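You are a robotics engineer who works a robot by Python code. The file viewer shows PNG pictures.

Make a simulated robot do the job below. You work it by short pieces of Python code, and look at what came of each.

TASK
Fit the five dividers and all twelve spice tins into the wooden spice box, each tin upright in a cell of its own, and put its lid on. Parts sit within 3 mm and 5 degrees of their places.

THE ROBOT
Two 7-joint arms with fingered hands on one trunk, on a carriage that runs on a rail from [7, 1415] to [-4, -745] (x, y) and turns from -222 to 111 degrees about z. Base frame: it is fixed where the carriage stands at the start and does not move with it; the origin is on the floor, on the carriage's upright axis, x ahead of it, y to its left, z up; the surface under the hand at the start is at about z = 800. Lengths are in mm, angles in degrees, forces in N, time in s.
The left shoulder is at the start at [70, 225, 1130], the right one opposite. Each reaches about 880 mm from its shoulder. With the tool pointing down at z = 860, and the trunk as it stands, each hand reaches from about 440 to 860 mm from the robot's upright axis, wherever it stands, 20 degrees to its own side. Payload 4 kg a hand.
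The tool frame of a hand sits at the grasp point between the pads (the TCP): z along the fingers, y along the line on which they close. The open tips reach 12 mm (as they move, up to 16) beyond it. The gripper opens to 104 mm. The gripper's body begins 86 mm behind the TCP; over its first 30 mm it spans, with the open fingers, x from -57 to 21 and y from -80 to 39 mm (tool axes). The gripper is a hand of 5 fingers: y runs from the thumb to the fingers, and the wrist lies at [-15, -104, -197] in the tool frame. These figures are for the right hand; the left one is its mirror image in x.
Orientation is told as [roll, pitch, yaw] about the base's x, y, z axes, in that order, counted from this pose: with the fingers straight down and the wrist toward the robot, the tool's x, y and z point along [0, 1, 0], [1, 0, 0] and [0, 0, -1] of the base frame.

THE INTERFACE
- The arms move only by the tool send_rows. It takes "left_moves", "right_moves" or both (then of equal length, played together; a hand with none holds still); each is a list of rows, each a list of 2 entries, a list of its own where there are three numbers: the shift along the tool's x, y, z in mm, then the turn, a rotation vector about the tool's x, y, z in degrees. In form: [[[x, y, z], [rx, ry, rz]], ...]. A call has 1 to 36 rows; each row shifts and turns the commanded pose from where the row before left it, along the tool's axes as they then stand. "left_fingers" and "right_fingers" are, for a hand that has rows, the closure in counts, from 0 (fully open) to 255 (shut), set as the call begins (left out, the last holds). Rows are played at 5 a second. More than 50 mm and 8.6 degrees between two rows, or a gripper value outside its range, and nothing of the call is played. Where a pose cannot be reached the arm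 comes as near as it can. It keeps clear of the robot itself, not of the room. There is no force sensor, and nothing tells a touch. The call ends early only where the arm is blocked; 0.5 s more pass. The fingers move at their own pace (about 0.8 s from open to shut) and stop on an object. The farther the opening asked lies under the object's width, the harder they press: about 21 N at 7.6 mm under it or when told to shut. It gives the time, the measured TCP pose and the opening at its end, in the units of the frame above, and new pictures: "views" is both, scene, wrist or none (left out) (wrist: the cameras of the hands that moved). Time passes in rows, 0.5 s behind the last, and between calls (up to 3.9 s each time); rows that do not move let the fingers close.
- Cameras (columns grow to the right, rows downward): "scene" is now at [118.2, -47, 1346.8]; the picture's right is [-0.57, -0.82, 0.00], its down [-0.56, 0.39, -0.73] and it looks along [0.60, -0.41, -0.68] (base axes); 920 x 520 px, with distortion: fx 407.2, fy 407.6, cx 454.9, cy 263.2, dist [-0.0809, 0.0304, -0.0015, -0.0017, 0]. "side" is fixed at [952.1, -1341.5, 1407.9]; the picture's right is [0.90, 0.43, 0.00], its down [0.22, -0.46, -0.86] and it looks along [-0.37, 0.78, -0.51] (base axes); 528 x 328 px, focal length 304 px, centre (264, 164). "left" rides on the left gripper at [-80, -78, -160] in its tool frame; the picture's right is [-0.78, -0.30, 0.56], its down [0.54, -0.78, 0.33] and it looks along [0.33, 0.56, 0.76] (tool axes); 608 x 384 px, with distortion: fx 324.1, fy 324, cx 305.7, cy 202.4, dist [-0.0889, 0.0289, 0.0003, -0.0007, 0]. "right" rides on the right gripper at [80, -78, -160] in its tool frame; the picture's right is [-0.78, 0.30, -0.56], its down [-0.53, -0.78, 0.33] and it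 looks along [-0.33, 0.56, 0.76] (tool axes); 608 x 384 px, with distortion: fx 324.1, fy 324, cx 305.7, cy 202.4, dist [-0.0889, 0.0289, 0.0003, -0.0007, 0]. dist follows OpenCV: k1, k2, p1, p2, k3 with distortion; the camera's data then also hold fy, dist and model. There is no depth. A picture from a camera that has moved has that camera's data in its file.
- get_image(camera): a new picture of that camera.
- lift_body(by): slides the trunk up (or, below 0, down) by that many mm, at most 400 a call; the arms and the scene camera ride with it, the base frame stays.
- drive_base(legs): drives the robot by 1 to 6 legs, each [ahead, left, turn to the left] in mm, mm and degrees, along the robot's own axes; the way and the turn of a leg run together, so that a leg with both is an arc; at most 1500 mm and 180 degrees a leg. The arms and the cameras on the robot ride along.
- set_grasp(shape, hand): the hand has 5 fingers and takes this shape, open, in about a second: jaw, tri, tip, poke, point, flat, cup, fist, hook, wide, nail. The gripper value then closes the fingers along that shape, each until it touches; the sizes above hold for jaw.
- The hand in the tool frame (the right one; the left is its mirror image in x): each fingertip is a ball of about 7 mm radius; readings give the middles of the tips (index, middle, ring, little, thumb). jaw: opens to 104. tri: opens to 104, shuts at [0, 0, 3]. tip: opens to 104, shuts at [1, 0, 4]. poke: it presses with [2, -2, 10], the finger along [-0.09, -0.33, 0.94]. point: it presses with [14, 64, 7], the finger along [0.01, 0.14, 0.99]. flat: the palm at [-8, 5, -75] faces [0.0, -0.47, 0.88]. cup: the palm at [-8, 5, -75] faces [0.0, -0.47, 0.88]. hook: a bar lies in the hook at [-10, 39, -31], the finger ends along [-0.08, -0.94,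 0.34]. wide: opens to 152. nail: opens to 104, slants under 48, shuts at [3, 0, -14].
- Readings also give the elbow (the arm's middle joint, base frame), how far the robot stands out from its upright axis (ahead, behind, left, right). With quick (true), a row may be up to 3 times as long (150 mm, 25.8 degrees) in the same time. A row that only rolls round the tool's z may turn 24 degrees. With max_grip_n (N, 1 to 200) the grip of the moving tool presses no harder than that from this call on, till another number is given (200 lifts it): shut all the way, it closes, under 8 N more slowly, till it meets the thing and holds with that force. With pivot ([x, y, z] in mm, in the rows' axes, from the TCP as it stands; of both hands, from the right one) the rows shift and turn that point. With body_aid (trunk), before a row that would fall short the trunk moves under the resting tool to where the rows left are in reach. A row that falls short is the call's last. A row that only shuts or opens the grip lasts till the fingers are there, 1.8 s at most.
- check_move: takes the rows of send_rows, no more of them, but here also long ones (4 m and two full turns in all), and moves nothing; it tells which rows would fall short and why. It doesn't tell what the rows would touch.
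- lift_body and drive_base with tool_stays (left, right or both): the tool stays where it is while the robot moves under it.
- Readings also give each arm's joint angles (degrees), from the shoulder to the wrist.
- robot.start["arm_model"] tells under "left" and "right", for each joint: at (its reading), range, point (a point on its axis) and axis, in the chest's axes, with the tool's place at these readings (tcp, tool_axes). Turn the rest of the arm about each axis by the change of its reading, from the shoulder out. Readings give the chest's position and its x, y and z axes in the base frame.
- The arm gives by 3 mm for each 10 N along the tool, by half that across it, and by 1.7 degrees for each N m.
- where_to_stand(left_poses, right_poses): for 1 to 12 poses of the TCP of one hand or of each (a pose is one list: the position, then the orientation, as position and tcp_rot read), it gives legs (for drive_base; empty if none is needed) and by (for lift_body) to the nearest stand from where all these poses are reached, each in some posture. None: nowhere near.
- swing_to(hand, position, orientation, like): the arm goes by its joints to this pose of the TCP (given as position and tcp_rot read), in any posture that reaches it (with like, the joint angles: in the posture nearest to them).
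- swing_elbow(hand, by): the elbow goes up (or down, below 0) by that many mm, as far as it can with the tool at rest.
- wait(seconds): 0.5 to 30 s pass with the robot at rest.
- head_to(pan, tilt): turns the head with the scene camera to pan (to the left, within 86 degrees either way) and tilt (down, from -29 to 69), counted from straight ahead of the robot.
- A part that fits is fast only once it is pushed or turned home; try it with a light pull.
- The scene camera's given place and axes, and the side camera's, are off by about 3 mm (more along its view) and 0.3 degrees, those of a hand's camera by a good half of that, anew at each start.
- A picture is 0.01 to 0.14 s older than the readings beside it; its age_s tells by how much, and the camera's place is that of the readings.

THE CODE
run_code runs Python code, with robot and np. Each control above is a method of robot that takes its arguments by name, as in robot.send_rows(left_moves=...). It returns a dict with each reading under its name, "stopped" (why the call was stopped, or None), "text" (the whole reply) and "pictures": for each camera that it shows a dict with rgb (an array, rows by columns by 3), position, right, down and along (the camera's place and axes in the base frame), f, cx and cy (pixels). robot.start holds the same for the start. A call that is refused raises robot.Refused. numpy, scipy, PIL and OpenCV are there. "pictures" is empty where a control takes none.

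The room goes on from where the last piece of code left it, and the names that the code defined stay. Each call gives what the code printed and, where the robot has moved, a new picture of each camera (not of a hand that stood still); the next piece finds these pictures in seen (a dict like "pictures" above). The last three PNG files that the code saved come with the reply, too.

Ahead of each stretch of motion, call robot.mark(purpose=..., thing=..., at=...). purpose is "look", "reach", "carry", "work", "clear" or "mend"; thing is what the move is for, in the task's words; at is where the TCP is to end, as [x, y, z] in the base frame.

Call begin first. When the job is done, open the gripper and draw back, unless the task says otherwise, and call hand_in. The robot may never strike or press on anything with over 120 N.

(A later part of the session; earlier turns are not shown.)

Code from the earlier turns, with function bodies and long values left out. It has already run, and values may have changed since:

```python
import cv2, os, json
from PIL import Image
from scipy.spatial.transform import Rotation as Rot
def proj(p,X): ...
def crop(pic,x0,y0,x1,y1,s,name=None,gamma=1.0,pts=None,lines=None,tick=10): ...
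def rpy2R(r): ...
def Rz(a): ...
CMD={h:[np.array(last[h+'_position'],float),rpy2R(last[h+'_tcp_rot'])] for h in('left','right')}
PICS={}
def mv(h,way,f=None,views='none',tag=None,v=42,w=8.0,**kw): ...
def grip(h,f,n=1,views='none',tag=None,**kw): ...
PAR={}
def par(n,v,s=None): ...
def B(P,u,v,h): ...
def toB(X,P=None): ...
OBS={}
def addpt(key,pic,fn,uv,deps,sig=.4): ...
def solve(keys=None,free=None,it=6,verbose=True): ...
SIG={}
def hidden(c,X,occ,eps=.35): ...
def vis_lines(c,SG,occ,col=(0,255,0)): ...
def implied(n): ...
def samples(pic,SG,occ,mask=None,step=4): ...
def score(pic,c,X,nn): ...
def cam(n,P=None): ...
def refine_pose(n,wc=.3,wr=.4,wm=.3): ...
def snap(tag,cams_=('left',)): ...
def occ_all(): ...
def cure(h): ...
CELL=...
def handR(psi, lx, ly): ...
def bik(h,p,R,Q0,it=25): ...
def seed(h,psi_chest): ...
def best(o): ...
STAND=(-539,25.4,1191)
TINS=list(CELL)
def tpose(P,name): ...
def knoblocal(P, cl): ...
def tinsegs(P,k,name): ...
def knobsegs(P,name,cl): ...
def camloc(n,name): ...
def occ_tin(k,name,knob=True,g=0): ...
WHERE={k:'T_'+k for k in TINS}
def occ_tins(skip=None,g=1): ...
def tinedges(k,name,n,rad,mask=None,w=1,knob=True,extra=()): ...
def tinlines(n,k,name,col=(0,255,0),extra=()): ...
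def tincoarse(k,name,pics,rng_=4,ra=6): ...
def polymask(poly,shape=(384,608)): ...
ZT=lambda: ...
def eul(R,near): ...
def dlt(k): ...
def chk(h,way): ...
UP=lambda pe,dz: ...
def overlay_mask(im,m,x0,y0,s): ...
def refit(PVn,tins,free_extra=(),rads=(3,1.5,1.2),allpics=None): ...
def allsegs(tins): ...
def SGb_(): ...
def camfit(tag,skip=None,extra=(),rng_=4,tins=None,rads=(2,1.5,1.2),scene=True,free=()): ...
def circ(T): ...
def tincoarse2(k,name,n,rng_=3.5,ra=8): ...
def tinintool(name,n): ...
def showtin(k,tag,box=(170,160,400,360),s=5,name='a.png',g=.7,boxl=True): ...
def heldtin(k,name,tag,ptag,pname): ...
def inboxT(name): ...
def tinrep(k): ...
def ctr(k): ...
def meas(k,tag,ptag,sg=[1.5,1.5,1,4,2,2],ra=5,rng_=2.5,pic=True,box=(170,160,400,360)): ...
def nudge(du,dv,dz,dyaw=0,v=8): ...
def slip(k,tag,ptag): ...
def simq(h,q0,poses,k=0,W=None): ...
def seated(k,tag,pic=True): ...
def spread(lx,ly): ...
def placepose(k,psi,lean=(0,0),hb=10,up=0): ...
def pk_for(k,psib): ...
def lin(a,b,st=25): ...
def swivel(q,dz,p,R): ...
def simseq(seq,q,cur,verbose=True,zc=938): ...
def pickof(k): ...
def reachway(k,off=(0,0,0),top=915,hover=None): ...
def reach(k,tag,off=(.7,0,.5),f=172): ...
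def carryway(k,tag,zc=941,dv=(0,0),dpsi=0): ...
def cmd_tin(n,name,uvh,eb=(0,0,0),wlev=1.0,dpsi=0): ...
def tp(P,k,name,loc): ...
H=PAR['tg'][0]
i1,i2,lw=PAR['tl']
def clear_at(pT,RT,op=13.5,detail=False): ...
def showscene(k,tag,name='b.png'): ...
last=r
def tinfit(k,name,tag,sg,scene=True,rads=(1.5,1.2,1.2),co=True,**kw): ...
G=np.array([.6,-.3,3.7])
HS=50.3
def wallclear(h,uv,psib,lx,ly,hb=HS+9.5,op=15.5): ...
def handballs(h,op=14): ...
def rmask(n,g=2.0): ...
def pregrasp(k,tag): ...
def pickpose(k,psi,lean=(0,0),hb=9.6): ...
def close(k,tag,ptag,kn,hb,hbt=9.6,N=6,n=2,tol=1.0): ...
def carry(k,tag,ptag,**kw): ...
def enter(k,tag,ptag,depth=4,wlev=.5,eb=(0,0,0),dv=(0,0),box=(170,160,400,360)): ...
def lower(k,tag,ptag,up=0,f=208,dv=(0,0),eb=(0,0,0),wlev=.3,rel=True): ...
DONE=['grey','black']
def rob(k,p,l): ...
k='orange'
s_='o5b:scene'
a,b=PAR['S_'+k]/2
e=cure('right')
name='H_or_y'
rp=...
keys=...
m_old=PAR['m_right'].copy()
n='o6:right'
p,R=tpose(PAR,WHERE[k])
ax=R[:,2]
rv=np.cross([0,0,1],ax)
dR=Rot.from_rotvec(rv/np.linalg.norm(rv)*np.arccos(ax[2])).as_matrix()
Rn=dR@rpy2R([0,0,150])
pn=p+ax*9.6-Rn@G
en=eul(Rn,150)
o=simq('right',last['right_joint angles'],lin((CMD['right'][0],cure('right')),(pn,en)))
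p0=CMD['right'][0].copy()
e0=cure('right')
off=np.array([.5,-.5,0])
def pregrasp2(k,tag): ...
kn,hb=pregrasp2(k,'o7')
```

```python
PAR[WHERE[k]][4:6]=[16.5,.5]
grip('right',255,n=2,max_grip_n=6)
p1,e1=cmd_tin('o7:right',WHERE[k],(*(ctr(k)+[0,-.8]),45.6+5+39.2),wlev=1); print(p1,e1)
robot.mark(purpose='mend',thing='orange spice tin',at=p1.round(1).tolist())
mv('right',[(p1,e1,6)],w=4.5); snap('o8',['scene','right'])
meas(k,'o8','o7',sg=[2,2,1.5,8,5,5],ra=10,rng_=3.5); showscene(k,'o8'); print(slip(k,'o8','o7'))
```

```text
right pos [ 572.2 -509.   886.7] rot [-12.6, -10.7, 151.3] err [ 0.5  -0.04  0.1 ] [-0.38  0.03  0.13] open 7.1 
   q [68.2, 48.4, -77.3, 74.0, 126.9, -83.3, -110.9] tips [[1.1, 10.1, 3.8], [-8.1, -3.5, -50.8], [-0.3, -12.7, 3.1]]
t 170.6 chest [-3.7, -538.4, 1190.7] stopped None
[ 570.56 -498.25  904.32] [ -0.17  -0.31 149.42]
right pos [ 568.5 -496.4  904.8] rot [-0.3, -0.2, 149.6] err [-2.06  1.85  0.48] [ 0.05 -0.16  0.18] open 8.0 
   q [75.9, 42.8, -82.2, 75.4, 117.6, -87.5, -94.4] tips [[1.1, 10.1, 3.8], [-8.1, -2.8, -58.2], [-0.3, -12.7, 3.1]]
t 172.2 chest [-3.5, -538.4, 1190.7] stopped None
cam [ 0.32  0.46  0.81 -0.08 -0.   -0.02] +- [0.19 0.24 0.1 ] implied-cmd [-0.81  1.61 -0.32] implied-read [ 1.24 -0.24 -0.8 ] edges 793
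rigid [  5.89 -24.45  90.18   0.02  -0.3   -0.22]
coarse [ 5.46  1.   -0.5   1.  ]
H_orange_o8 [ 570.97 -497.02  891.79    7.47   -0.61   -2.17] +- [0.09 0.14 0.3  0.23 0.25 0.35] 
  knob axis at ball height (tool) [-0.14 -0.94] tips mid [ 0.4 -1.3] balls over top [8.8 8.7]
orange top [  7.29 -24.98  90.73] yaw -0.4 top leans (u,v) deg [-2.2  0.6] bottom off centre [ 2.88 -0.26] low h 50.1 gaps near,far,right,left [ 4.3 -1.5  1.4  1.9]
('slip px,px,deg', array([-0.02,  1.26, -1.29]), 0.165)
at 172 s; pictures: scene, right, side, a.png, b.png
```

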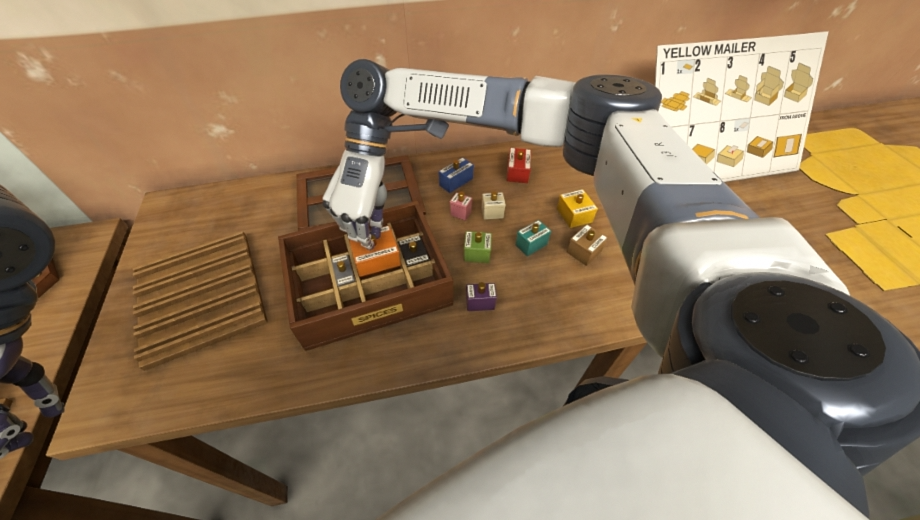

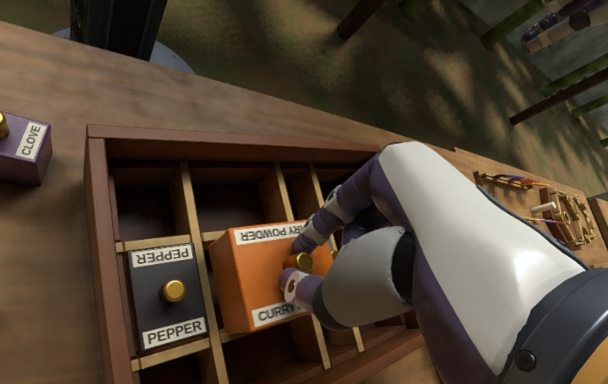

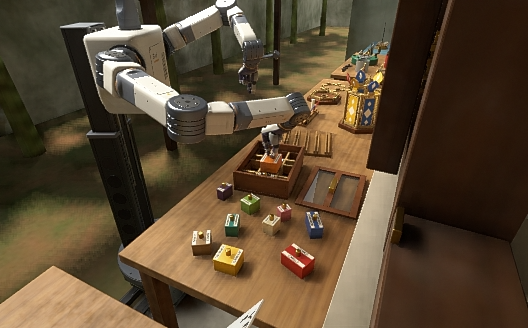

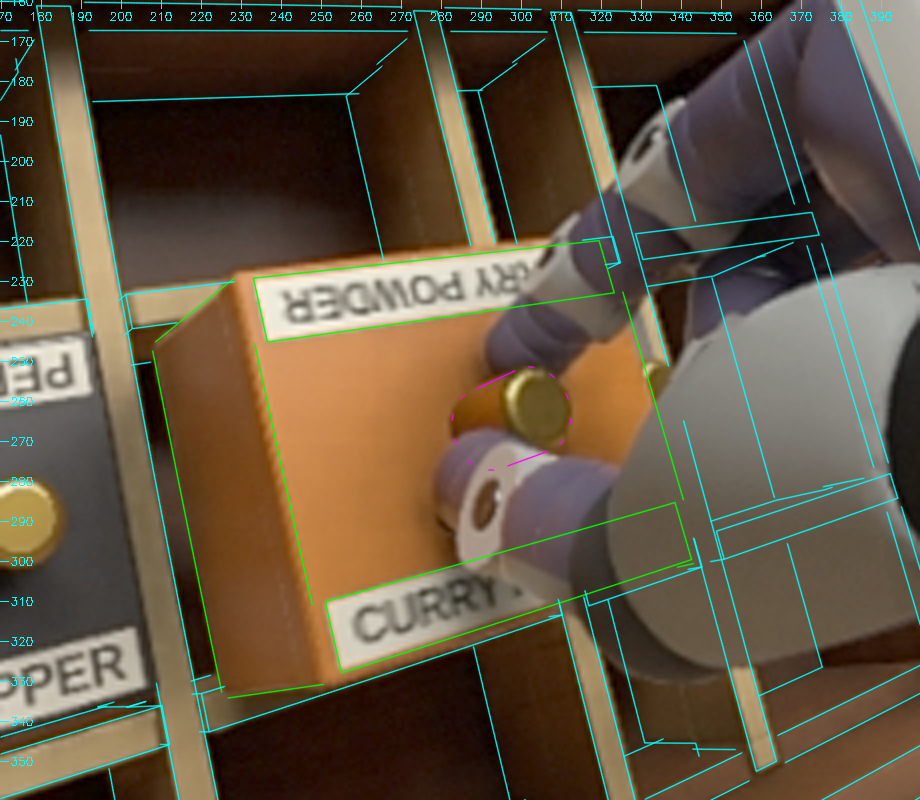

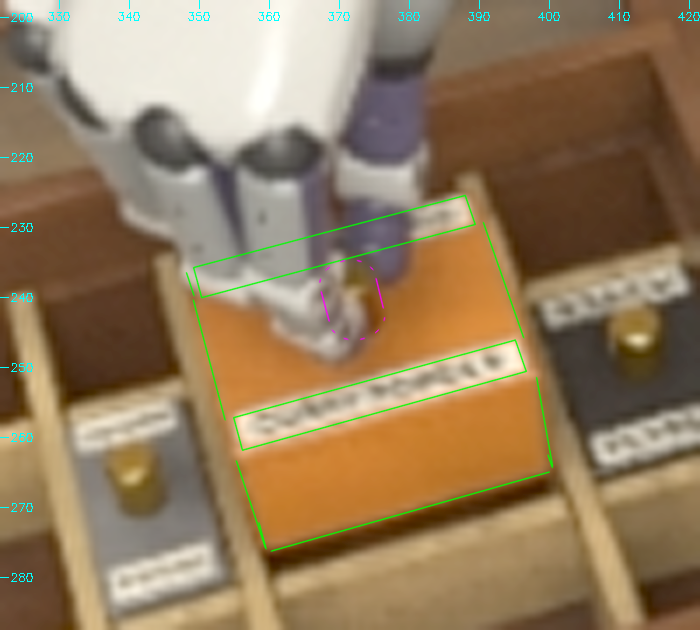

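```python
cur_name=WHERE[k]
def trial(tag,name0,lean_v):
    name='X_'+tag; d=PAR[name0].copy(); d[4]=-lean_v; par(name,d); tinfit(k,name,tag,[2,2,2,3,6,6],co=False,rads=(1.5,1.2,1.0,1.0)); tinrep(k)
    for x in list(OBS):
        if name in OBS[x]['deps']: OBS.pop(x)
trial('o3','H_orange_o3',0); trial('o4','H_orange_o4',-3.5); WHERE[k]=cur_name
A_=[crop(PICS[t+':right'],195,210,345,340,4,None,gamma=.7) for t in('o3','o4')]; B_=[crop(PICS[t+':scene'],340,220,415,285,8,None,gamma=.7) for t in('o3','o4')]
Image.fromarray(np.vstack([np.hstack(A_),np.hstack(B_)])).save('a.png')
for t in('o3','o4','o8'): print(t,PICS[t+':right']['read']['chest position'],PICS[t+':right']['read']['chest axes'])
```

```text
X_o3 [ 568.4  -496.53  897.12    6.79   -0.93   -1.12] +- [0.09 0.14 0.3  0.23 0.25 0.36] 
  knob axis at ball height (tool) [0.84 0.02] tips mid [ 0.85 -0.45] balls over top [ 9.6 11.1]
orange top [  4.82 -24.14  96.06] yaw -1.1 top leans (u,v) deg [-1.1  1. ] bottom off centre [-0.32  0.36] low h 55.7 gaps near,far,right,left [0.6 1.3 1.7 1. ]
X_o4 [ 570.01 -498.06  883.29    7.59    2.51   -0.05] +- [0.09 0.14 0.31 0.22 0.24 0.37] 
  knob axis at ball height (tool) [ 1.79 -0.45] tips mid [ 1.5 -0.7] balls over top [ 9.  11.1]
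orange top [  6.2  -25.88  82.23] yaw -0.3 top leans (u,v) deg [-0.1 -2.5] bottom off centre [0.35 0.99] low h 41.5 gaps near,far,right,left [1.8 1.1 2.8 0.8]
o3 [-1.9, -537.6, 1186.7] [[0.9031, 0.4294, -0.0001], [-0.4294, 0.9031, -0.0001], [0.0001, 0.0002, 1.0]]
o4 [-3.8, -538.9, 1192.4] [[0.9032, 0.4292, 0.0004], [-0.4292, 0.9032, 0.0003], [-0.0002, -0.0004, 1.0]]
o8 [-3.5, -538.4, 1190.7] [[0.9031, 0.4293, 0.0], [-0.4293, 0.9031, 0.0], [0.0, 0.0, 1.0]]
at 172 s; pictures: a.png
```

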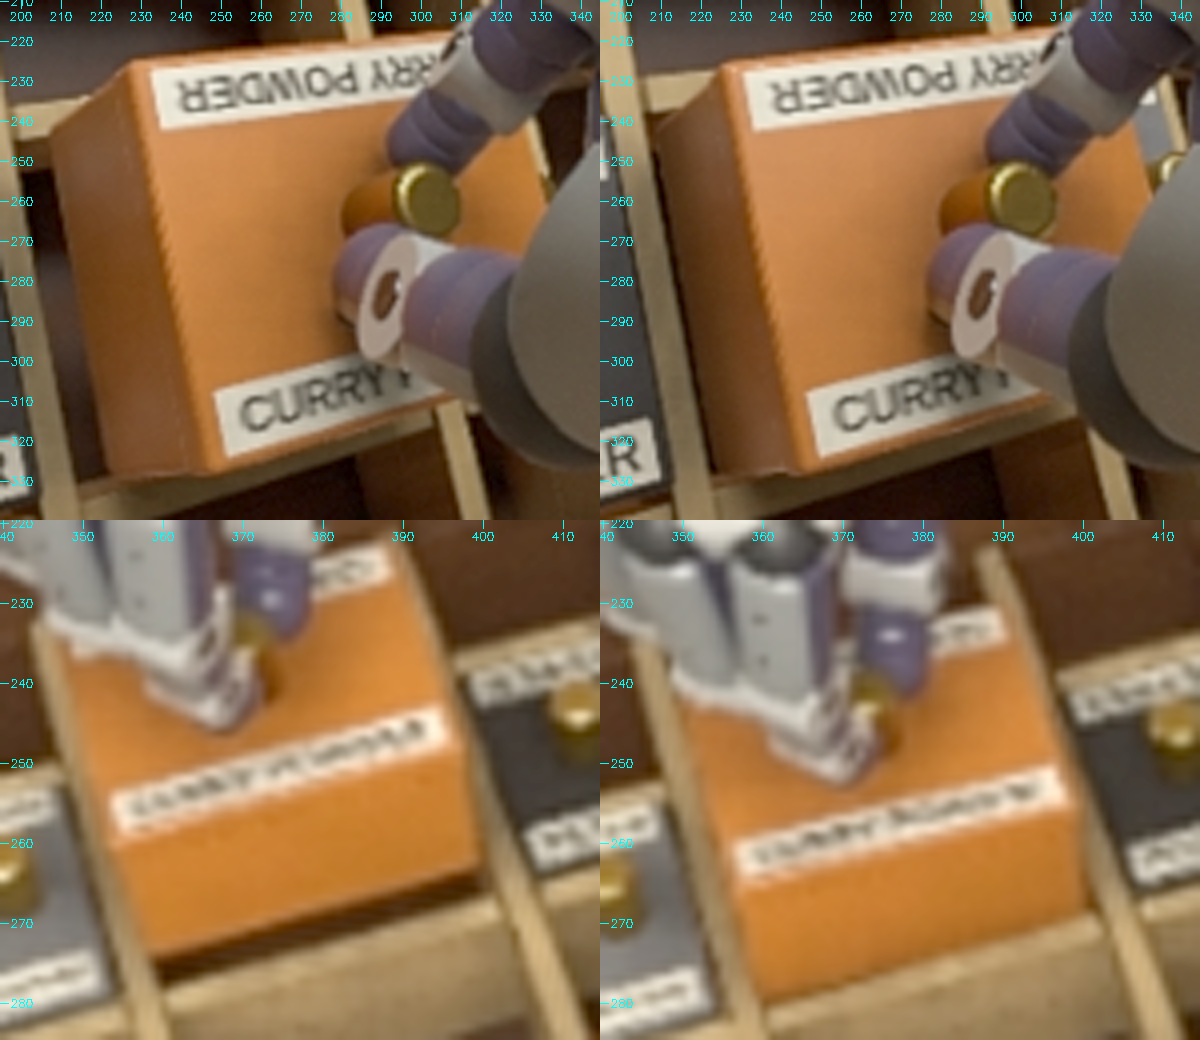

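```python
def cmd_tin2(ptag,k,uvh,keep=.35,**kw):
    n=ptag+':right'; p1,e1=cmd_tin(n,WHERE[k],uvh,**kw); err=implied(n)[0]-PICS[n]['cmd']['right'][0]
    return p1+(1-keep)*(err-np.array([-.1,.15,-.4])),e1
def align(k,tag,ptag,gap=2.3,wlev=.7,dv=(0,0),keep=.35,box=(170,160,400,360)):
    top,yaw,lean,bot=inboxT(WHERE[k]); c=ctr(k)+dv+np.radians(lean)*(1-wlev)*39.2
    p1,e1=cmd_tin2(ptag,k,(*c,45.6+gap+39.2),wlev=wlev,keep=keep); p=CMD['right'][0].copy(); print('step',(p1-p).round(1),(e1-cure('right')).round(1))
    way=[(np.r_[p1[:2],max(p1[2]+1.5,p[2]-(p[2]-p1[2])*.6)],e1,10),(p1,e1,3)] if p[2]-p1[2]>2 else [(p1,e1,2)]
    mv('right',way,w=6); snap(tag,['scene','right']); meas(k,tag,ptag,sg=[1,1,1,3,3,3],ra=4,box=box); showscene(k,tag); print(slip(k,tag,ptag))
align(k,'o9','o8')
```

```text
step [-1.9  0.6 -3.6] [ 0.6 -1.5  0.4]
right pos [ 568.5 -496.4  901.1] rot [0.4, -1.7, 150.1] err [-0.11  1.25  0.33] [-0.01 -0.08  0.29] open 8.0 
   q [76.6, 42.2, -84.0, 73.9, 120.0, -87.8, -95.7] tips [[1.1, 10.1, 3.8], [-8.1, -2.8, -58.2], [-0.3, -12.7, 3.1]]
t 173.3 chest [-2.6, -537.9, 1188.8] stopped None
cam [ 0.33 -0.63  1.28 -0.05  0.01  0.02] +- [0.18 0.23 0.09] implied-cmd [-1.21  2.18 -0.33] implied-read [-1.11  0.93 -0.66] edges 793
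rigid [  4.78 -23.4   87.14   0.12  -0.53   0.17]
coarse [5.31 0.   0.   0.  ]
H_orange_o9 [ 568.36 -495.83  888.5     7.63    0.43   -1.81] +- [0.1  0.13 0.28 0.23 0.24 0.37] 
  knob axis at ball height (tool) [ 0.02 -0.95] tips mid [ 0.4 -1.3] balls over top [8.7 8.2]
orange top [  4.88 -23.44  87.43] yaw -0.2 top leans (u,v) deg [-1.8 -0.4] bottom off centre [0.22 2.  ] low h 47.1 gaps near,far,right,left [ 1.7  1.3  3.7 -0.3]
('slip px,px,deg', array([ 0.  ,  0.18, -0.13]), 0.022)
at 173 s; pictures: scene, right, side, a.png, b.png
```

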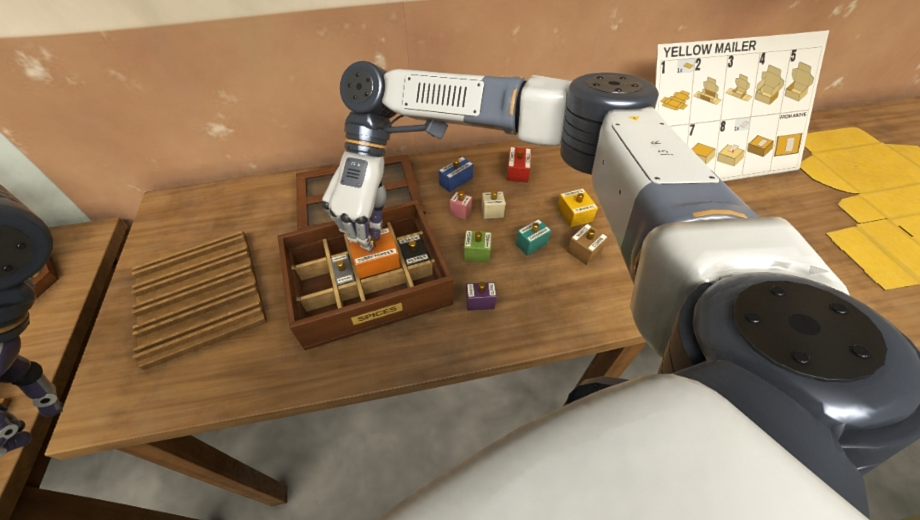

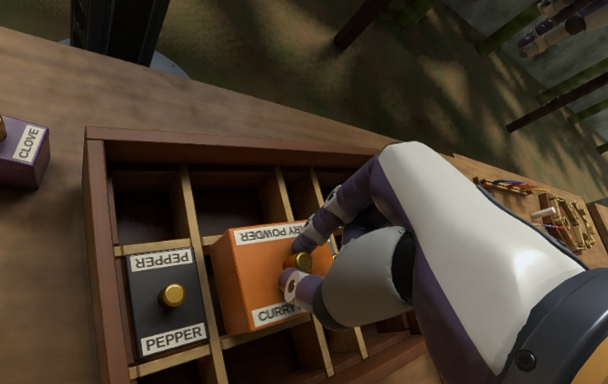

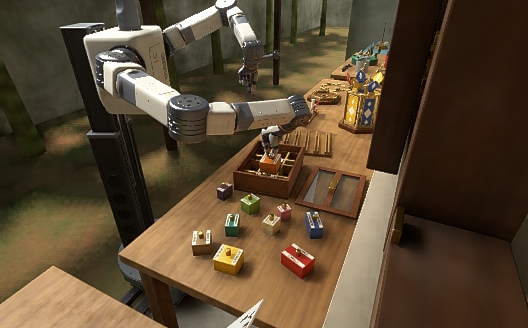

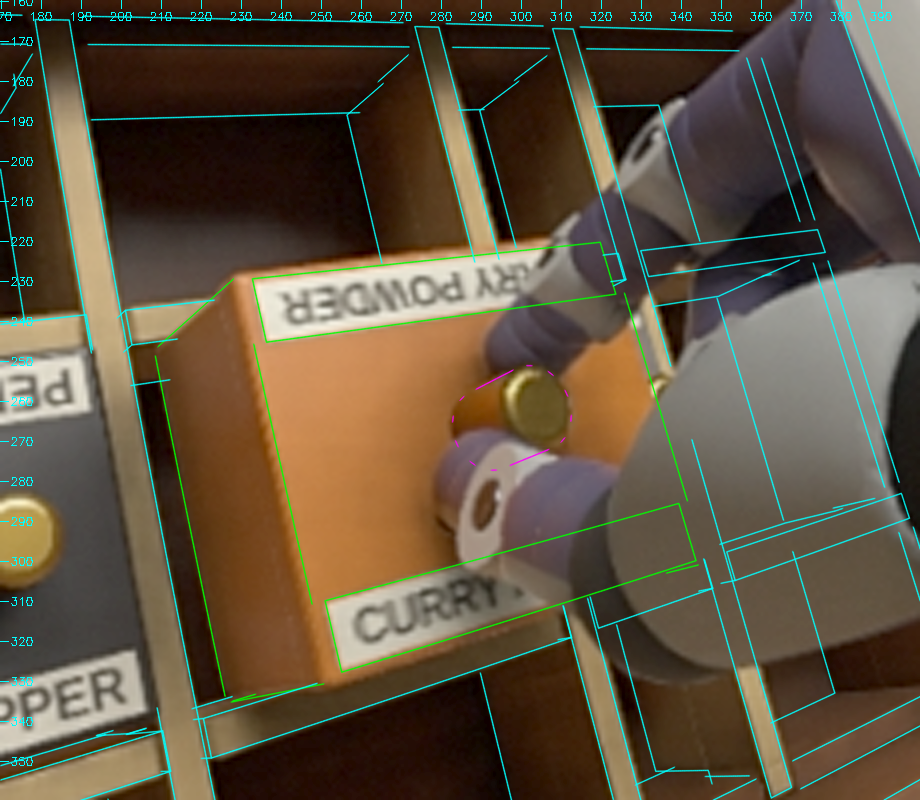

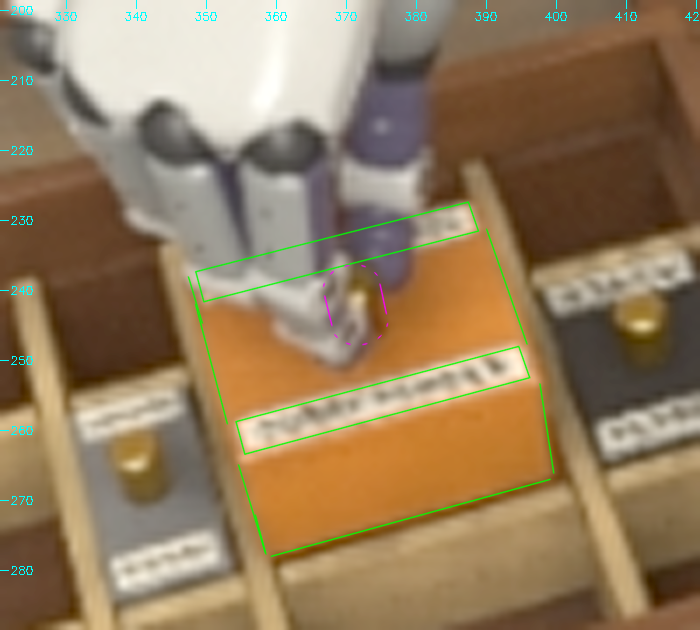

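```python
def enter2(k,tag,ptag,depth=6,dv=(0,0),box=(170,160,400,360),gain=1.0):
    top,yaw,lean,bot=inboxT(WHERE[k]); d=(ctr(k)+dv-bot[:2])*gain; dz=45.6-depth-bot[2]; print('step',d.round(1),round(dz,1),round(-yaw,1))
    p=CMD['right'][0]; e=cure('right')+[0,0,-yaw if abs(yaw)>.5 else 0]; D=Rz(PAR['box'][2])@[*d,0]
    way=([(p+D,e,2.0)] if np.hypot(*d)>.4 or abs(yaw)>.5 else [])+[(p+D+[0,0,dz],e,5)]
    mv('right',way,w=4); snap(tag,['scene','right']); meas(k,tag,ptag,sg=[1,1,1,3,3,3],ra=4,box=box); showscene(k,tag); s=slip(k,tag,ptag); print(s); return np.abs(s[1]).max()
s=enter2(k,'oA','o9')
```

```text
step [-0.2 -2. ] -8.6 0.2
right pos [ 569.5 -499.   892.1] rot [0.5, -1.6, 150.1] err [ 0.83  0.66 -0.03] [-0.15 -0.11  0.3 ] open 8.0 
   q [75.6, 42.2, -83.9, 73.3, 119.5, -87.4, -96.7] tips [[1.1, 10.1, 3.8], [-8.1, -2.8, -58.2], [-0.3, -12.7, 3.1]]
t 174.8 chest [-2.6, -538.1, 1189.0] stopped None
cam [-0.2  -0.27  1.86 -0.03 -0.02 -0.01] +- [0.17 0.22 0.09] implied-cmd [-0.31  1.86 -1.3 ] implied-read [-1.15  1.19 -1.26] edges 767
rigid [  5.49 -25.89  77.83  -0.25  -1.73  -0.37]
coarse [ 5.5 -0.5 -0.5  1. ]
H_orange_oA [ 569.14 -498.57  879.01    8.25    1.41   -2.5 ] +- [0.11 0.15 0.34 0.27 0.4  0.38] 
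  knob axis at ball height (tool) [ 0.62 -1.01] tips mid [ 0.4 -1.3] balls over top [8.6 8.1]
orange top [  5.28 -26.26  77.95] yaw 0.4 top leans (u,v) deg [-2.5 -1.4] bottom off centre [ 1.08 -0.13] low h 36.6 gaps near,far,right,left [2.5 0.3 1.6 1.9]
('slip px,px,deg', array([-0.04, -0.1 ,  0.19]), 0.03)
at 175 s; pictures: scene, right, side, a.png, b.png
```

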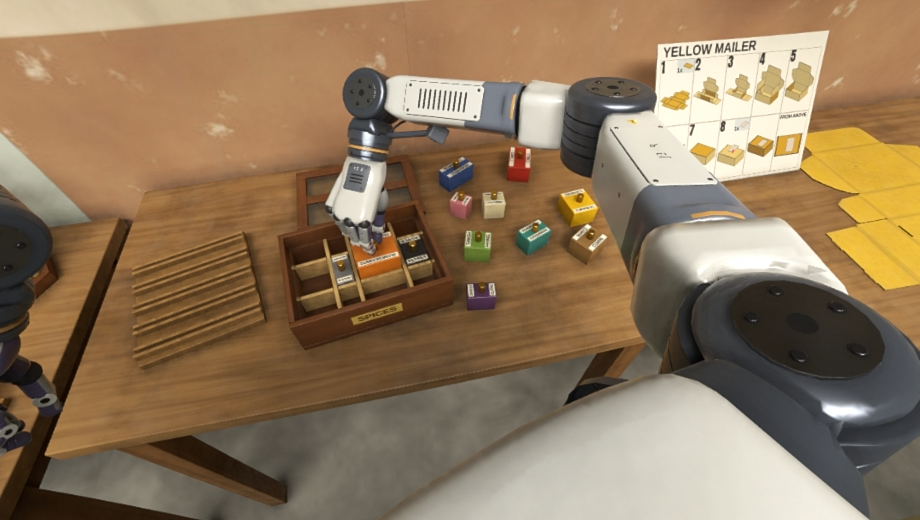

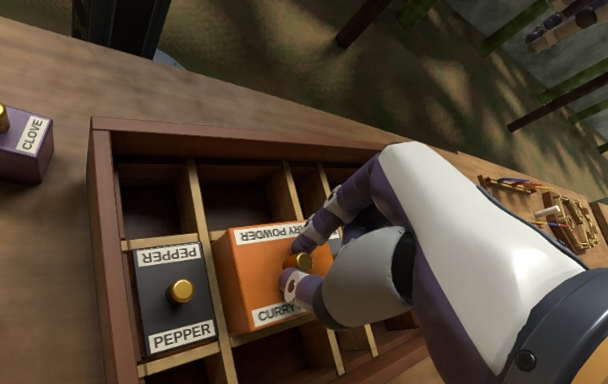

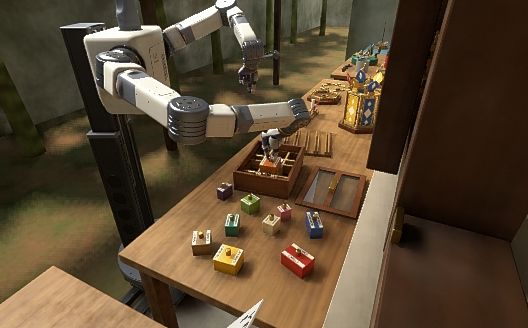

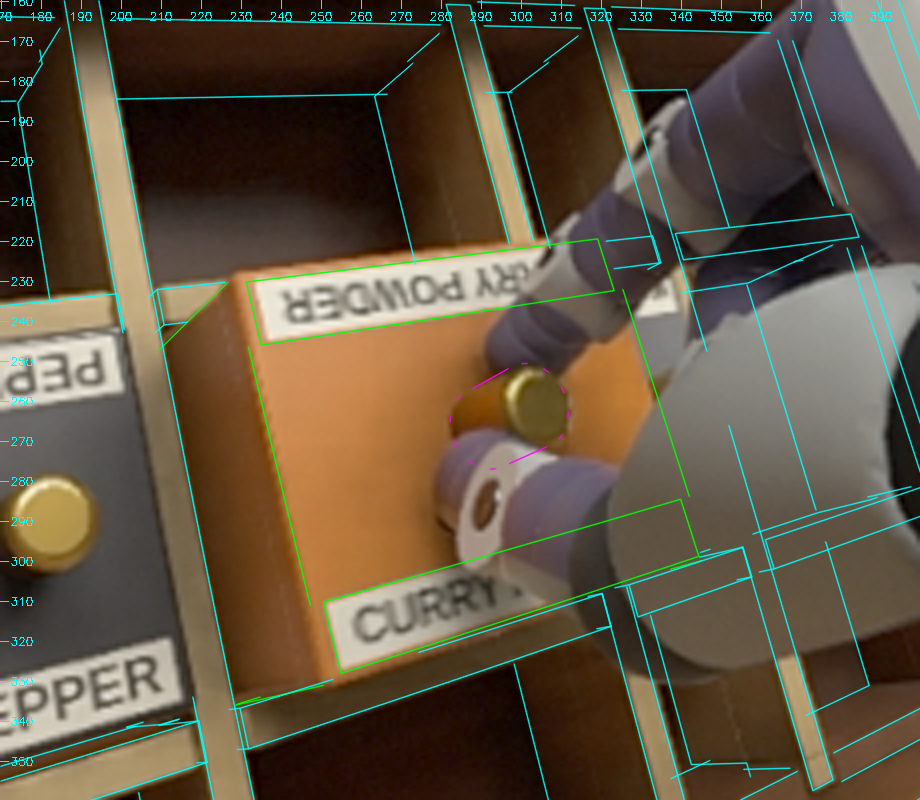

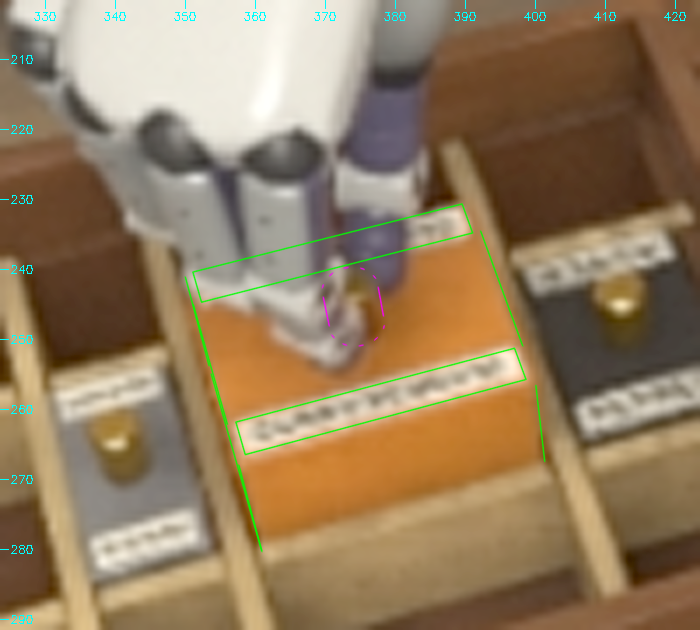

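```python
def lower(k,tag,ptag,up=0,f=208,dv=(0,0),rel=True):
    top,yaw,lean,bot=inboxT(WHERE[k]); d=(ctr(k)+dv-(top[:2]+bot[:2])/2)*.7
    p1=CMD['right'][0]+Rz(PAR['box'][2])@[*d,HS+up-top[2]]; e1=cure('right'); pi,Ri=implied(ptag+':right'); pa=pi+p1-CMD['right'][0]
    print('step',(p1-CMD['right'][0]).round(1),'wall',clear_at(pa,Ri,11.5,True),clear_at(pa,Ri,7+51*(1-f/255),True))
    r=mv('right',[(p1,e1,12)]); snap(tag,['scene','right']); meas(k,tag,ptag,sg=[1,1,1,3,2,2],ra=3)
    top,yaw,lean,bot=inboxT(WHERE[k]); s=slip(k,tag,ptag); print(s)
    if rel and top[2]<HS+up+2.5 and np.abs(lean).max()<5 and r['right_position'][2]-p1[2]<4:
        robot.mark(purpose='clear',thing=k+' spice tin',at=(p1+[0,0,45]).round(1).tolist()); grip('right',f); DONE.append(k); return True
    print('NOT RELEASED'); return False
robot.mark(purpose='carry',thing='orange spice tin',at=(CMD['right'][0]-[0,0,27.5]).round(1).tolist())
lower('orange','oB','oA')
```

```text
step [ -0.2   0.4 -27.7] wall (np.float64(48.3), [4.0, -38.0, -42.0]) (np.float64(48.2), [3.0, -36.0, -37.0])
right pos [ 568.9 -500.6  864.4] rot [0.5, -1.7, 150.0] err [ 0.45 -1.35 -0.08] [-0.1  -0.03  0.2 ] open 8.0 
   q [72.9, 41.3, -84.0, 71.6, 118.2, -85.8, -98.7] tips [[1.1, 10.1, 3.8], [-8.1, -2.8, -58.2], [-0.3, -12.7, 3.1]]
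t 175.8 chest [-2.6, -538.1, 1189.0] stopped None
cam [ 1.13 -0.05  0.9  -0.04 -0.    0.01] +- [0.14 0.18 0.07] implied-cmd [-0.23  1.19 -0.15] implied-read [-0.68  2.54 -0.07] edges 838
rigid [  5.11 -26.5   51.45   0.27  -2.5   -1.41]
coarse [ 5.99  0.5  -2.5  -1.  ]
H_orange_oB [ 569.27 -500.94  852.      7.5     1.6    -2.19] +- [0.11 0.2  0.47 0.31 0.8  0.78] 
  knob axis at ball height (tool) [ 2.34 -2.34] tips mid [ 0.4 -1.3] balls over top [9.  8.6]
orange top [  5.08 -28.63  50.94] yaw -0.4 top leans (u,v) deg [-2.2 -1.6] bottom off centre [ 0.68 -2.4 ] low h 9.7 gaps near,far,right,left [ 2.1  0.7 -0.7  4.1]
('slip px,px,deg', array([ 0.45, -0.06, -0.01]), 0.064)
right pos [ 568.8 -500.7  864.6] rot [0.3, -1.7, 150.1] err [ 0.35 -1.45  0.12] [ 0.07 -0.13  0.29] open 18.1 
   q [73.0, 41.3, -84.0, 71.7, 118.2, -85.8, -98.7] tips [[-0.3, 17.3, 4.7], [-7.6, -3.8, -49.1], [-0.1, -17.6, 2.9]]
t 177.2 chest [-2.7, -538.1, 1189.0] stopped None
at 177 s; pictures: scene, right, side, a.png
```

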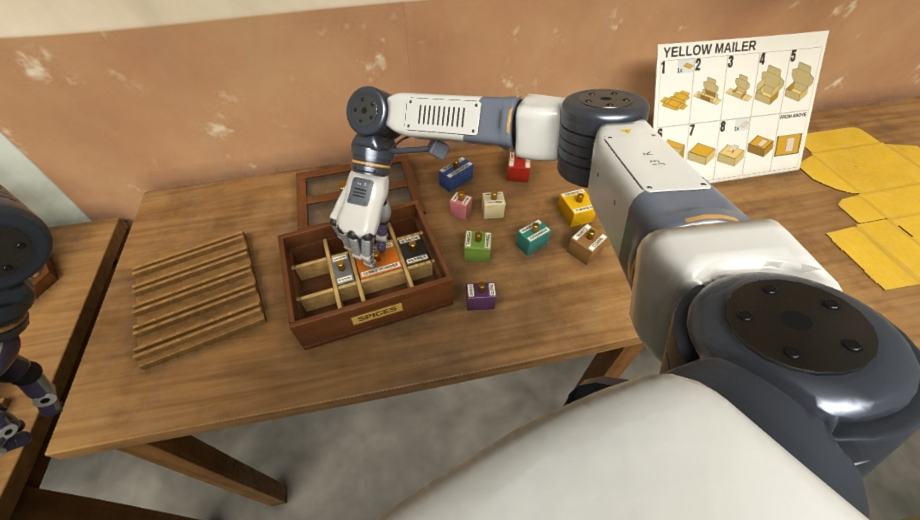

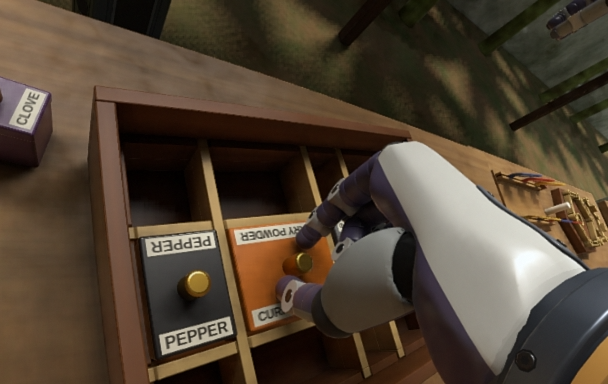

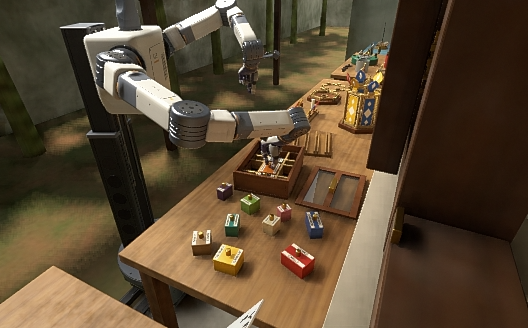

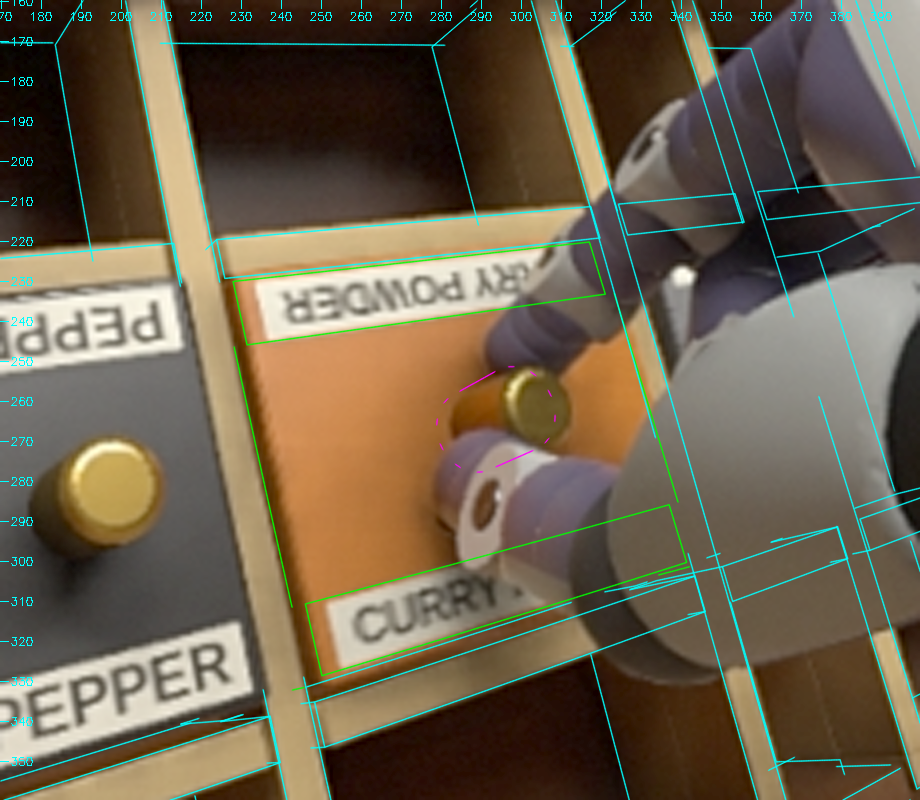

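```python
c=B(PAR,5.2,-26,HS); par('P_orange',[c[0],c[1],c[2],7.9,0,0]); WHERE['orange']='P_orange'
def labelsamples(k,name,n,m):
    p,R=tpose(PAR,name); a,b=PAR['S_'+k]/2; i1,i2,lw=PAR['tl']; X=[];D=[]
    for s in(1,-1):
        x0,x1=sorted([s*(a-i2),s*(a-i2-lw)])
        for y in np.arange(-b+i1+1,b-i1-.9,1.5): X+=[(x0,y,0),(x1,y,0)]; D+=[(1,0,0),(-1,0,0)]
        for x in np.arange(x0+1,x1-.9,.6): X+=[(x,-b+i1,0),(x,b-i1,0)]; D+=[(0,1,0),(0,-1,0)]
    X=np.array(X)@R.T+p; D=np.array(D)@R.T; c=cam(n); uv=proj(c,X); ok=(uv[:,0]>8)&(uv[:,0]<600)&(uv[:,1]>8)&(uv[:,1]<376)
    ok[ok]=m[uv[ok,1].astype(int),uv[ok,0].astype(int)]==0; ok&=~hidden(c,X,occ_tin(k,name,g=1)[1:]+occ_all())
    return X[ok],D[ok]
def tincoarse2(k,name,n,rng_=3.5,ra=8):
    p0,R0_=tpose(PAR,name); c=cam(n); m=rmask(n,4); best=[]
    X,nn=samples(n,tinsegs(PAR,k,name),occ_tin(k,name,g=1)+occ_tins(k)+occ_all(),m,step=1.5); XL,DL=labelsamples(k,name,n,m)
    W=cv2.GaussianBlur(np.log(c['rgb'].min(2).astype(np.float32)+12),(0,0),.6)
    def sm(Y): uv=proj(c,Y).astype(np.float32); return cv2.remap(W,uv[:,0:1],uv[:,1:2],cv2.INTER_LINEAR)[:,0]
    for da in np.arange(-ra,ra+.1,1.):
        Xr=(X-p0)@Rz(da).T+p0; XLr=(XL-p0)@Rz(da).T+p0; DLr=DL@Rz(da).T*.7
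        for dx in np.arange(-rng_,rng_+.1,.5):
            for dy in np.arange(-rng_,rng_+.1,.5):
                d=np.array([dx,dy,0]); s2=np.clip(sm(XLr+d+DLr)-sm(XLr+d-DLr),-.5,.5).mean() if len(XL) else 0
                best.append((score(n,c,Xr+d,nn)+6*s2,dx,dy,da))
    b=max(best); PAR[name][:2]+=b[1:3]; PAR[name][2 if len(PAR[name])==3 else 3]+=b[3]; return np.round(b,2)
def clear_tins(pT,RT,skip,op=15):
    Bl=handballs('right',op); X=Bl[:,:3]@RT.T+pT; out=99
    for k_ in TINS:
        if k_==skip: continue
        if k_ in DONE or skip is None or True:
            for o,R,lo,hi in occ_tin(k_,WHERE[k_]):
                A=(X-o)@R; out=min(out,(np.linalg.norm(A-np.clip(A,lo,hi),axis=1)-Bl[:,3]).min())
    return out
def clear_out(pT,RT,op=24):
    Bl=handballs('right',op); X=toB(Bl[:,:3]@RT.T+pT); lo=np.array([-95.7,-126.7,0]); hi=np.array([95.7,126.7,73.5])
    return (np.linalg.norm(X-np.clip(X,lo,hi),axis=1)-Bl[:,3]).min()
REST=[k for k in TINS if k not in DONE]; CAND={}
for k in REST:
    rows=[]
    for lx in(-8,-4,0,4):
        for ly in(-30,-20,-10,0,10,20,30):
            cl={p:wallclear('right',CELL[k],p,lx,ly,op=15) for p in range(-70,166,5)}
            for p in range(-65,161,5):
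                c=min(cl[p-5],cl[p],cl[p+5])
                if c>2.5: rows.append((p,lx,ly,c))
    rows=np.array(rows); C=Rz(STAND[1]); o=np.array([0,STAND[0],STAND[2]]); mgs=[]
    for dd,pos in((0,B(PAR,*CELL[k],62)),(0,B(PAR,*CELL[k],140)),(dlt(k),np.r_[PAR['T_'+k][:2],852])):
        ps=rows[:,0]+7.9-dd; R=np.array([C.T@handR(a,r[1],r[2]) for a,r in zip(ps,rows)]); Q,e,mg,el=bik('right',np.tile(C.T@(pos-o),(len(rows),1)),R,seed('right',ps-STAND[1])); mgs.append(np.where(e<1,mg,-e))
    mg=np.min(mgs,0); sc=np.minimum(rows[:,3],7)+np.minimum(mg,18)*.3-.06*np.abs(rows[:,2])-.15*np.abs(rows[:,1]+2); i=np.argsort(-sc)[:10]
    CAND[k]=np.c_[rows,mg,sc]; print(k,'d %.0f'%dlt(k),[(int(r[0]),int(r[1]),int(r[2]),round(float(r[3]),1),int(m)) for r,m in zip(rows[i],mg[i])])
```

```text
blue d -22 [(60, -4, 20, 7.5, 28), (65, -4, 20, 9.4, 23), (70, 0, 20, 10.8, 21), (65, 0, 20, 8.7, 26), (70, -4, 20, 11.5, 17), (60, 0, 20, 6.7, 30), (75, 0, 20, 12.9, 16), (65, -8, 20, 10.2, 19), (65, 4, 20, 8.1, 28), (60, -8, 20, 8.4, 25)]
red d -62 [(-60, 0, 10, 8.8, 18), (-55, 0, 10, 6.9, 18), (-65, 0, 10, 10.7, 16), (-60, -4, 10, 8.0, 16), (-65, 4, 10, 11.8, 18), (-55, 4, 10, 8.2, 19), (-60, 4, 10, 9.9, 19), (-50, 4, 10, 6.8, 19), (-65, -4, 10, 10.1, 15), (-50, 0, 20, 7.2, 16)]
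pink d -44 [(75, 0, 0, 9.2, 18), (70, 0, 0, 7.1, 21), (70, -4, 0, 7.7, 16), (85, 4, 0, 8.1, 19), (70, -4, 10, 9.6, 29), (80, 4, 0, 7.2, 21), (85, 0, 10, 14.5, 23), (75, 0, 10, 11.3, 30), (70, 0, 10, 9.1, 33), (80, 0, 10, 13.1, 27)]
purple d -73 [(105, -4, 0, 12.8, 21), (70, -4, 0, 10.4, 24), (80, -4, 0, 14.7, 28), (75, -4, 0, 12.5, 26), (95, -4, 0, 17.2, 24), (110, -4, 0, 10.9, 20), (115, -4, 0, 9.1, 19), (120, -4, 0, 7.4, 18), (100, -4, 0, 14.9, 22), (90, -4, 0, 19.1, 25)]
teal d -15 [(100, -8, 0, 6.1, 29), (105, -8, 10, 6.6, 28), (105, -8, 0, 5.9, 26), (95, -8, 0, 5.9, 30), (90, -8, 0, 5.8, 28), (110, -4, 20, 6.4, 26), (105, -8, 20, 7.0, 21), (110, -8, 20, 7.5, 23), (115, -4, 30, 7.8, 18), (120, 0, 30, 7.5, 20)]
brown d -24 [(55, -4, -10, 6.5, 19), (50, 0, -20, 7.7, 22), (55, -4, -20, 7.6, 20), (115, -8, 10, 7.3, 17), (115, -4, 10, 6.2, 22), (110, -8, 10, 6.8, 20), (50, -4, -20, 6.9, 17), (60, -4, -20, 6.8, 23), (105, -8, 0, 6.1, 18), (50, 0, -10, 6.1, 24)]
yellow d 2 [(-25, 0, 0, 12.8, 24), (-15, 0, 0, 16.8, 27), (-10, 0, 0, 18.9, 28), (0, 0, 0, 21.9, 32), (-30, 0, 0, 10.8, 23), (-20, 0, 0, 14.8, 26), (-5, 0, 0, 21.1, 30), (5, 0, 0, 19.8, 34), (20, 0, 0, 13.6, 33), (35, 0, 0, 8.3, 33)]
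cream d 15 [(55, 4, 30, 4.1, 27), (45, -4, 30, 3.3, 23), (50, 0, 30, 3.1, 25), (50, 4, 30, 3.7, 27), (40, -8, 30, 3.5, 22), (45, 0, 30, 2.9, 25), (55, 4, 20, 2.8, 31), (60, 4, 30, 2.8, 27)]
green d -64 [(-40, 4, 20, 5.5, 16), (-40, 4, 30, 6.7, 14), (-35, 4, 20, 5.1, 17), (-35, 4, 30, 6.3, 15), (-40, 0, 30, 5.8, 13), (-45, 0, 20, 4.6, 15), (-40, 4, 10, 3.9, 18), (-45, 0, 30, 5.9, 13), (-45, -4, 30, 6.1, 12), (135, 4, -30, 6.2, 13)]
at 177 s; pictures: none, as the robot has not moved
```

```python
SC=[('purple',68,(0,0)),('pink',76,(0,6)),('teal',98,(-8,5)),('blue',65,(0,20)),('brown',52,(-2,-15)),('cream',55,(4,28)),('green',-38,(4,20)),('red',-55,(0,10)),('yellow',-10,(0,0))]
PLAN={s[0]:s[1:] for s in SC}
def placepose(k,psi,lean=(0,0),hb=9.6,up=0):
    R=handR(psi+dlt(k),*lean); return B(PAR,*ctr(k),HS+hb+up)-R@G,eul(R,psi+dlt(k))
print(simseq(SC,last['right_joint angles'],(CMD['right'][0]+[0,0,45],cure('right')),zc=941)[0])
W0=dict(WHERE)
for k,pb,l in SC:
    a_=pickof(k); b_=placepose(k,pk_for(k,pb),l); s='%-7s pick: tins %.0f box %.0f'%(k,clear_tins(a_[0],rpy2R(a_[1]),k,24),clear_out(a_[0],rpy2R(a_[1])))
    c=B(PAR,*ctr(k),HS); par('Q_'+k,[c[0],c[1],c[2],7.9,0,0]); WHERE[k]='Q_'+k
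    print(s,' place: tins %.0f'%clear_tins(b_[0],rpy2R(b_[1]),k,17),'wall',clear_at(b_[0],rpy2R(b_[1]),15,True),'ball bottom over own top, other parts %.1f'%min(((handballs('right',12)[:,:3]-G)@rpy2R(a_[1]).T)[:,2]+9.6-handballs('right',12)[:,3]))
WHERE.update(W0)
```

```text
purple  pick  149 [  67.   72.  -86.  104.  116.  -77. -100.] place   76 [ 72.  55. -91. 115.  63. -44.  16.] mg 25 (j4) err 0.0 elbow zmin 1123 wall 12.8
  pink    pick  128 [  71.   53.  -82.   51.  123.  -85. -114.] place   84 [ 78.  47. -95.  91.  87. -40. -18.] mg 27 (j6) err 0.0 elbow zmin 1123 wall 11.9
  teal    pick  121 [  64.   80.  -87.   75.  138.  -78. -117.] place  106 [ 73.  39. -88.  76. 116. -47. -63.] mg 26 (j5) err 0.0 elbow zmin 1112 wall 5.9
  blue    pick   95 [ 68.  57. -80.  52. 125. -55. -99.] place   73 [ 76.  56. -96. 106.  49. -42.  14.] mg 34 (j4) err 0.0 elbow zmin 1120 wall 10.6
  brown   pick   84 [  75.   91. -104.   75.  142.  -72.  -89.] place   60 [ 76.  49. -99. 111.  62. -35.  42.] mg 22 (j5) err 0.0 elbow zmin 1132 wall 7.8
  cream   pick   47 [  81.   79. -107.  106.   38.  -41.   24.] place   62 [  81.   60. -104.  112.   35.  -51.   29.] mg 27 (j4) err 0.0 elbow zmin 1157 wall 4.6
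  green   pick   33 [  79.   77. -105.  123.   32.  -61.   52.] place  -31 [  81.   41. -102.  111.   61. -110.  120.] mg 0 (j6) err 10.4 elbow zmin 1145 wall 6.5
  red     pick   15 [  83.   71. -107.   71.   71.  -34.   23.] place  -47 [  84.   30. -105.  105.   69. -110.  146.] mg 0 (j6) err 7.3 elbow zmin 1155 wall 8.5
  yellow  pick   -4 [  95.  100. -119.  102.   52.  -39.   53.] place   -2 [  87.   26. -108.  102.   47.  -84.  113.] mg 3 (j6) err 0.0 elbow zmin 1166 wall 21.0
[np.float64(0.0), np.float64(1111.5060466929806)]
purple  pick: tins 53 box 16  place: tins 21 wall (np.float64(13.1), [6.0, -30.0, -10.0]) ball bottom over own top, other parts 2.3
pink    pick: tins 23 box 49  place: tins 19 wall (np.float64(12.0), [-11.0, 34.0, -28.0]) ball bottom over own top, other parts 2.3
teal    pick: tins 52 box 149  place: tins 9 wall (np.float64(6.4), [-4.0, 28.0, -6.0]) ball bottom over own top, other parts 1.4
blue    pick: tins 73 box 108  place: tins 16 wall (np.float64(10.8), [-4.0, 28.0, -6.0]) ball bottom over own top, other parts 2.2
brown   pick: tins 43 box 231  place: tins 13 wall (np.float64(8.2), [8.0, 28.0, -6.0]) ball bottom over own top, other parts 2.4
cream   pick: tins 65 box 95  place: tins 10 wall (np.float64(4.8), [-6.0, -28.0, -8.0]) ball bottom over own top, other parts 1.3
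green   pick: tins 62 box 38  place: tins 11 wall (np.float64(7.0), [-6.0, -30.0, -10.0]) ball bottom over own top, other parts 1.3
red     pick: tins 97 box 244  place: tins 17 wall (np.float64(8.9), [-6.0, -30.0, -10.0]) ball bottom over own top, other parts 2.2
yellow  pick: tins 99 box 284  place: tins 16 wall (np.float64(21.2), [1.0, -29.0, -23.0]) ball bottom over own top, other parts 2.3
at 177 s; pictures: none, as the robot has not moved
```

```python
w,qq,cc=simseq(SC[:6],last['right_joint angles'],(CMD['right'][0]+[0,0,45],cure('right')),zc=941,verbose=False)
for g in[('green',33,(5,-5)),('green',38,(5,0)),('green',25,(6,-10)),('green',-25,(6,12))]:
    simseq([g],qq,cc,zc=941); print('    robust',round(rob('green',g[1],g[2]),1))
for g in[('red',-35,(5,10)),('red',-42,(5,10)),('red',60,(0,0),-180*-1*-1)]:
    simseq([('green',33,(5,-5)),g,('yellow',0,(0,0))],qq,cc,zc=941); print('    robust',round(rob('red',g[1],g[2]),1))
```

```text
green   pick  105 [  85.   72. -106.   89.  123.  -61.  -75.] place   41 [  88.   72. -112.  125.   51.  -45.   55.] mg 15 (j4) err 0.0 elbow zmin 1173 wall 3.9
    robust 2.8
  green   pick  110 [  85.   73. -107.   92.  122.  -59.  -81.] place   46 [  88.   70. -112.  125.   49.  -48.   51.] mg 15 (j4) err 0.0 elbow zmin 1175 wall 3.9
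    robust 2.9
  green   pick   98 [  84.   71. -106.   87.  124.  -62.  -67.] place   33 [  87.   73. -112.  124.   51.  -44.   63.] mg 16 (j4) err 0.0 elbow zmin 1172 wall 4.1
    robust 3.9
  green   pick   46 [  82.   81. -106.  118.   50.  -45.   29.] place  -18 [  80.   49. -101.  120.   51. -101.  113.] mg 8 (j6) err 0.0 elbow zmin 1146 wall 4.0
    robust 3.8
  green   pick  105 [  85.   72. -106.   89.  123.  -61.  -75.] place   41 [  88.   72. -112.  125.   51.  -45.   55.] mg 15 (j4) err 0.0 elbow zmin 1173 wall 3.9
  red     pick   34 [  85.   68. -109.   61.  103.  -35.  -22.] place  -28 [  89.   34. -111.  112.   63.  -99.  130.] mg 10 (j6) err 0.0 elbow zmin 1173 wall 4.7
  yellow  pick    6 [  99.  101. -122.   99.   63.  -35.   34.] place    8 [  89.   29. -111.  105.   45.  -76.  107.] mg 14 (j6) err 0.0 elbow zmin 1170 wall 24.0
    robust 4.1
  green   pick  105 [  85.   72. -106.   89.  123.  -61.  -75.] place   41 [  88.   72. -112.  125.   51.  -45.   55.] mg 15 (j4) err 0.0 elbow zmin 1173 wall 3.9
  red     pick   27 [  86.   68. -111.   64.   94.  -35.   -8.] place  -35 [  88.   33. -109.  109.   67. -101.  135.] mg 8 (j6) err 0.0 elbow zmin 1175 wall 6.1
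  yellow  pick    6 [  99.  101. -121.   99.   63.  -34.   34.] place    8 [  89.   29. -111.  105.   45.  -77.  106.] mg 12 (j6) err 0.0 elbow zmin 1171 wall 24.0
    robust 5.1
  green   pick  105 [  85.   72. -106.   89.  123.  -61.  -75.] place   41 [  88.   72. -112.  125.   51.  -45.   55.] mg 15 (j4) err 0.0 elbow zmin 1173 wall 3.9
  red     pick  -50 [  85.   60. -109.   66.   57.  -67.   96.] place   68 [  88.   63. -112.  120.   58.  -35.   29.] mg 18 (j4) err 0.0 elbow zmin 1168 wall 9.3
  yellow  pick    6 [  94.  100. -118.   99.   63.  -33.   35.] place    8 [  86.   30. -108.  105.   44.  -78.  105.] mg 19 (j4) err 0.0 elbow zmin 1164 wall 24.0
    robust 7.3
at 177 s; pictures: none, as the robot has not moved
```

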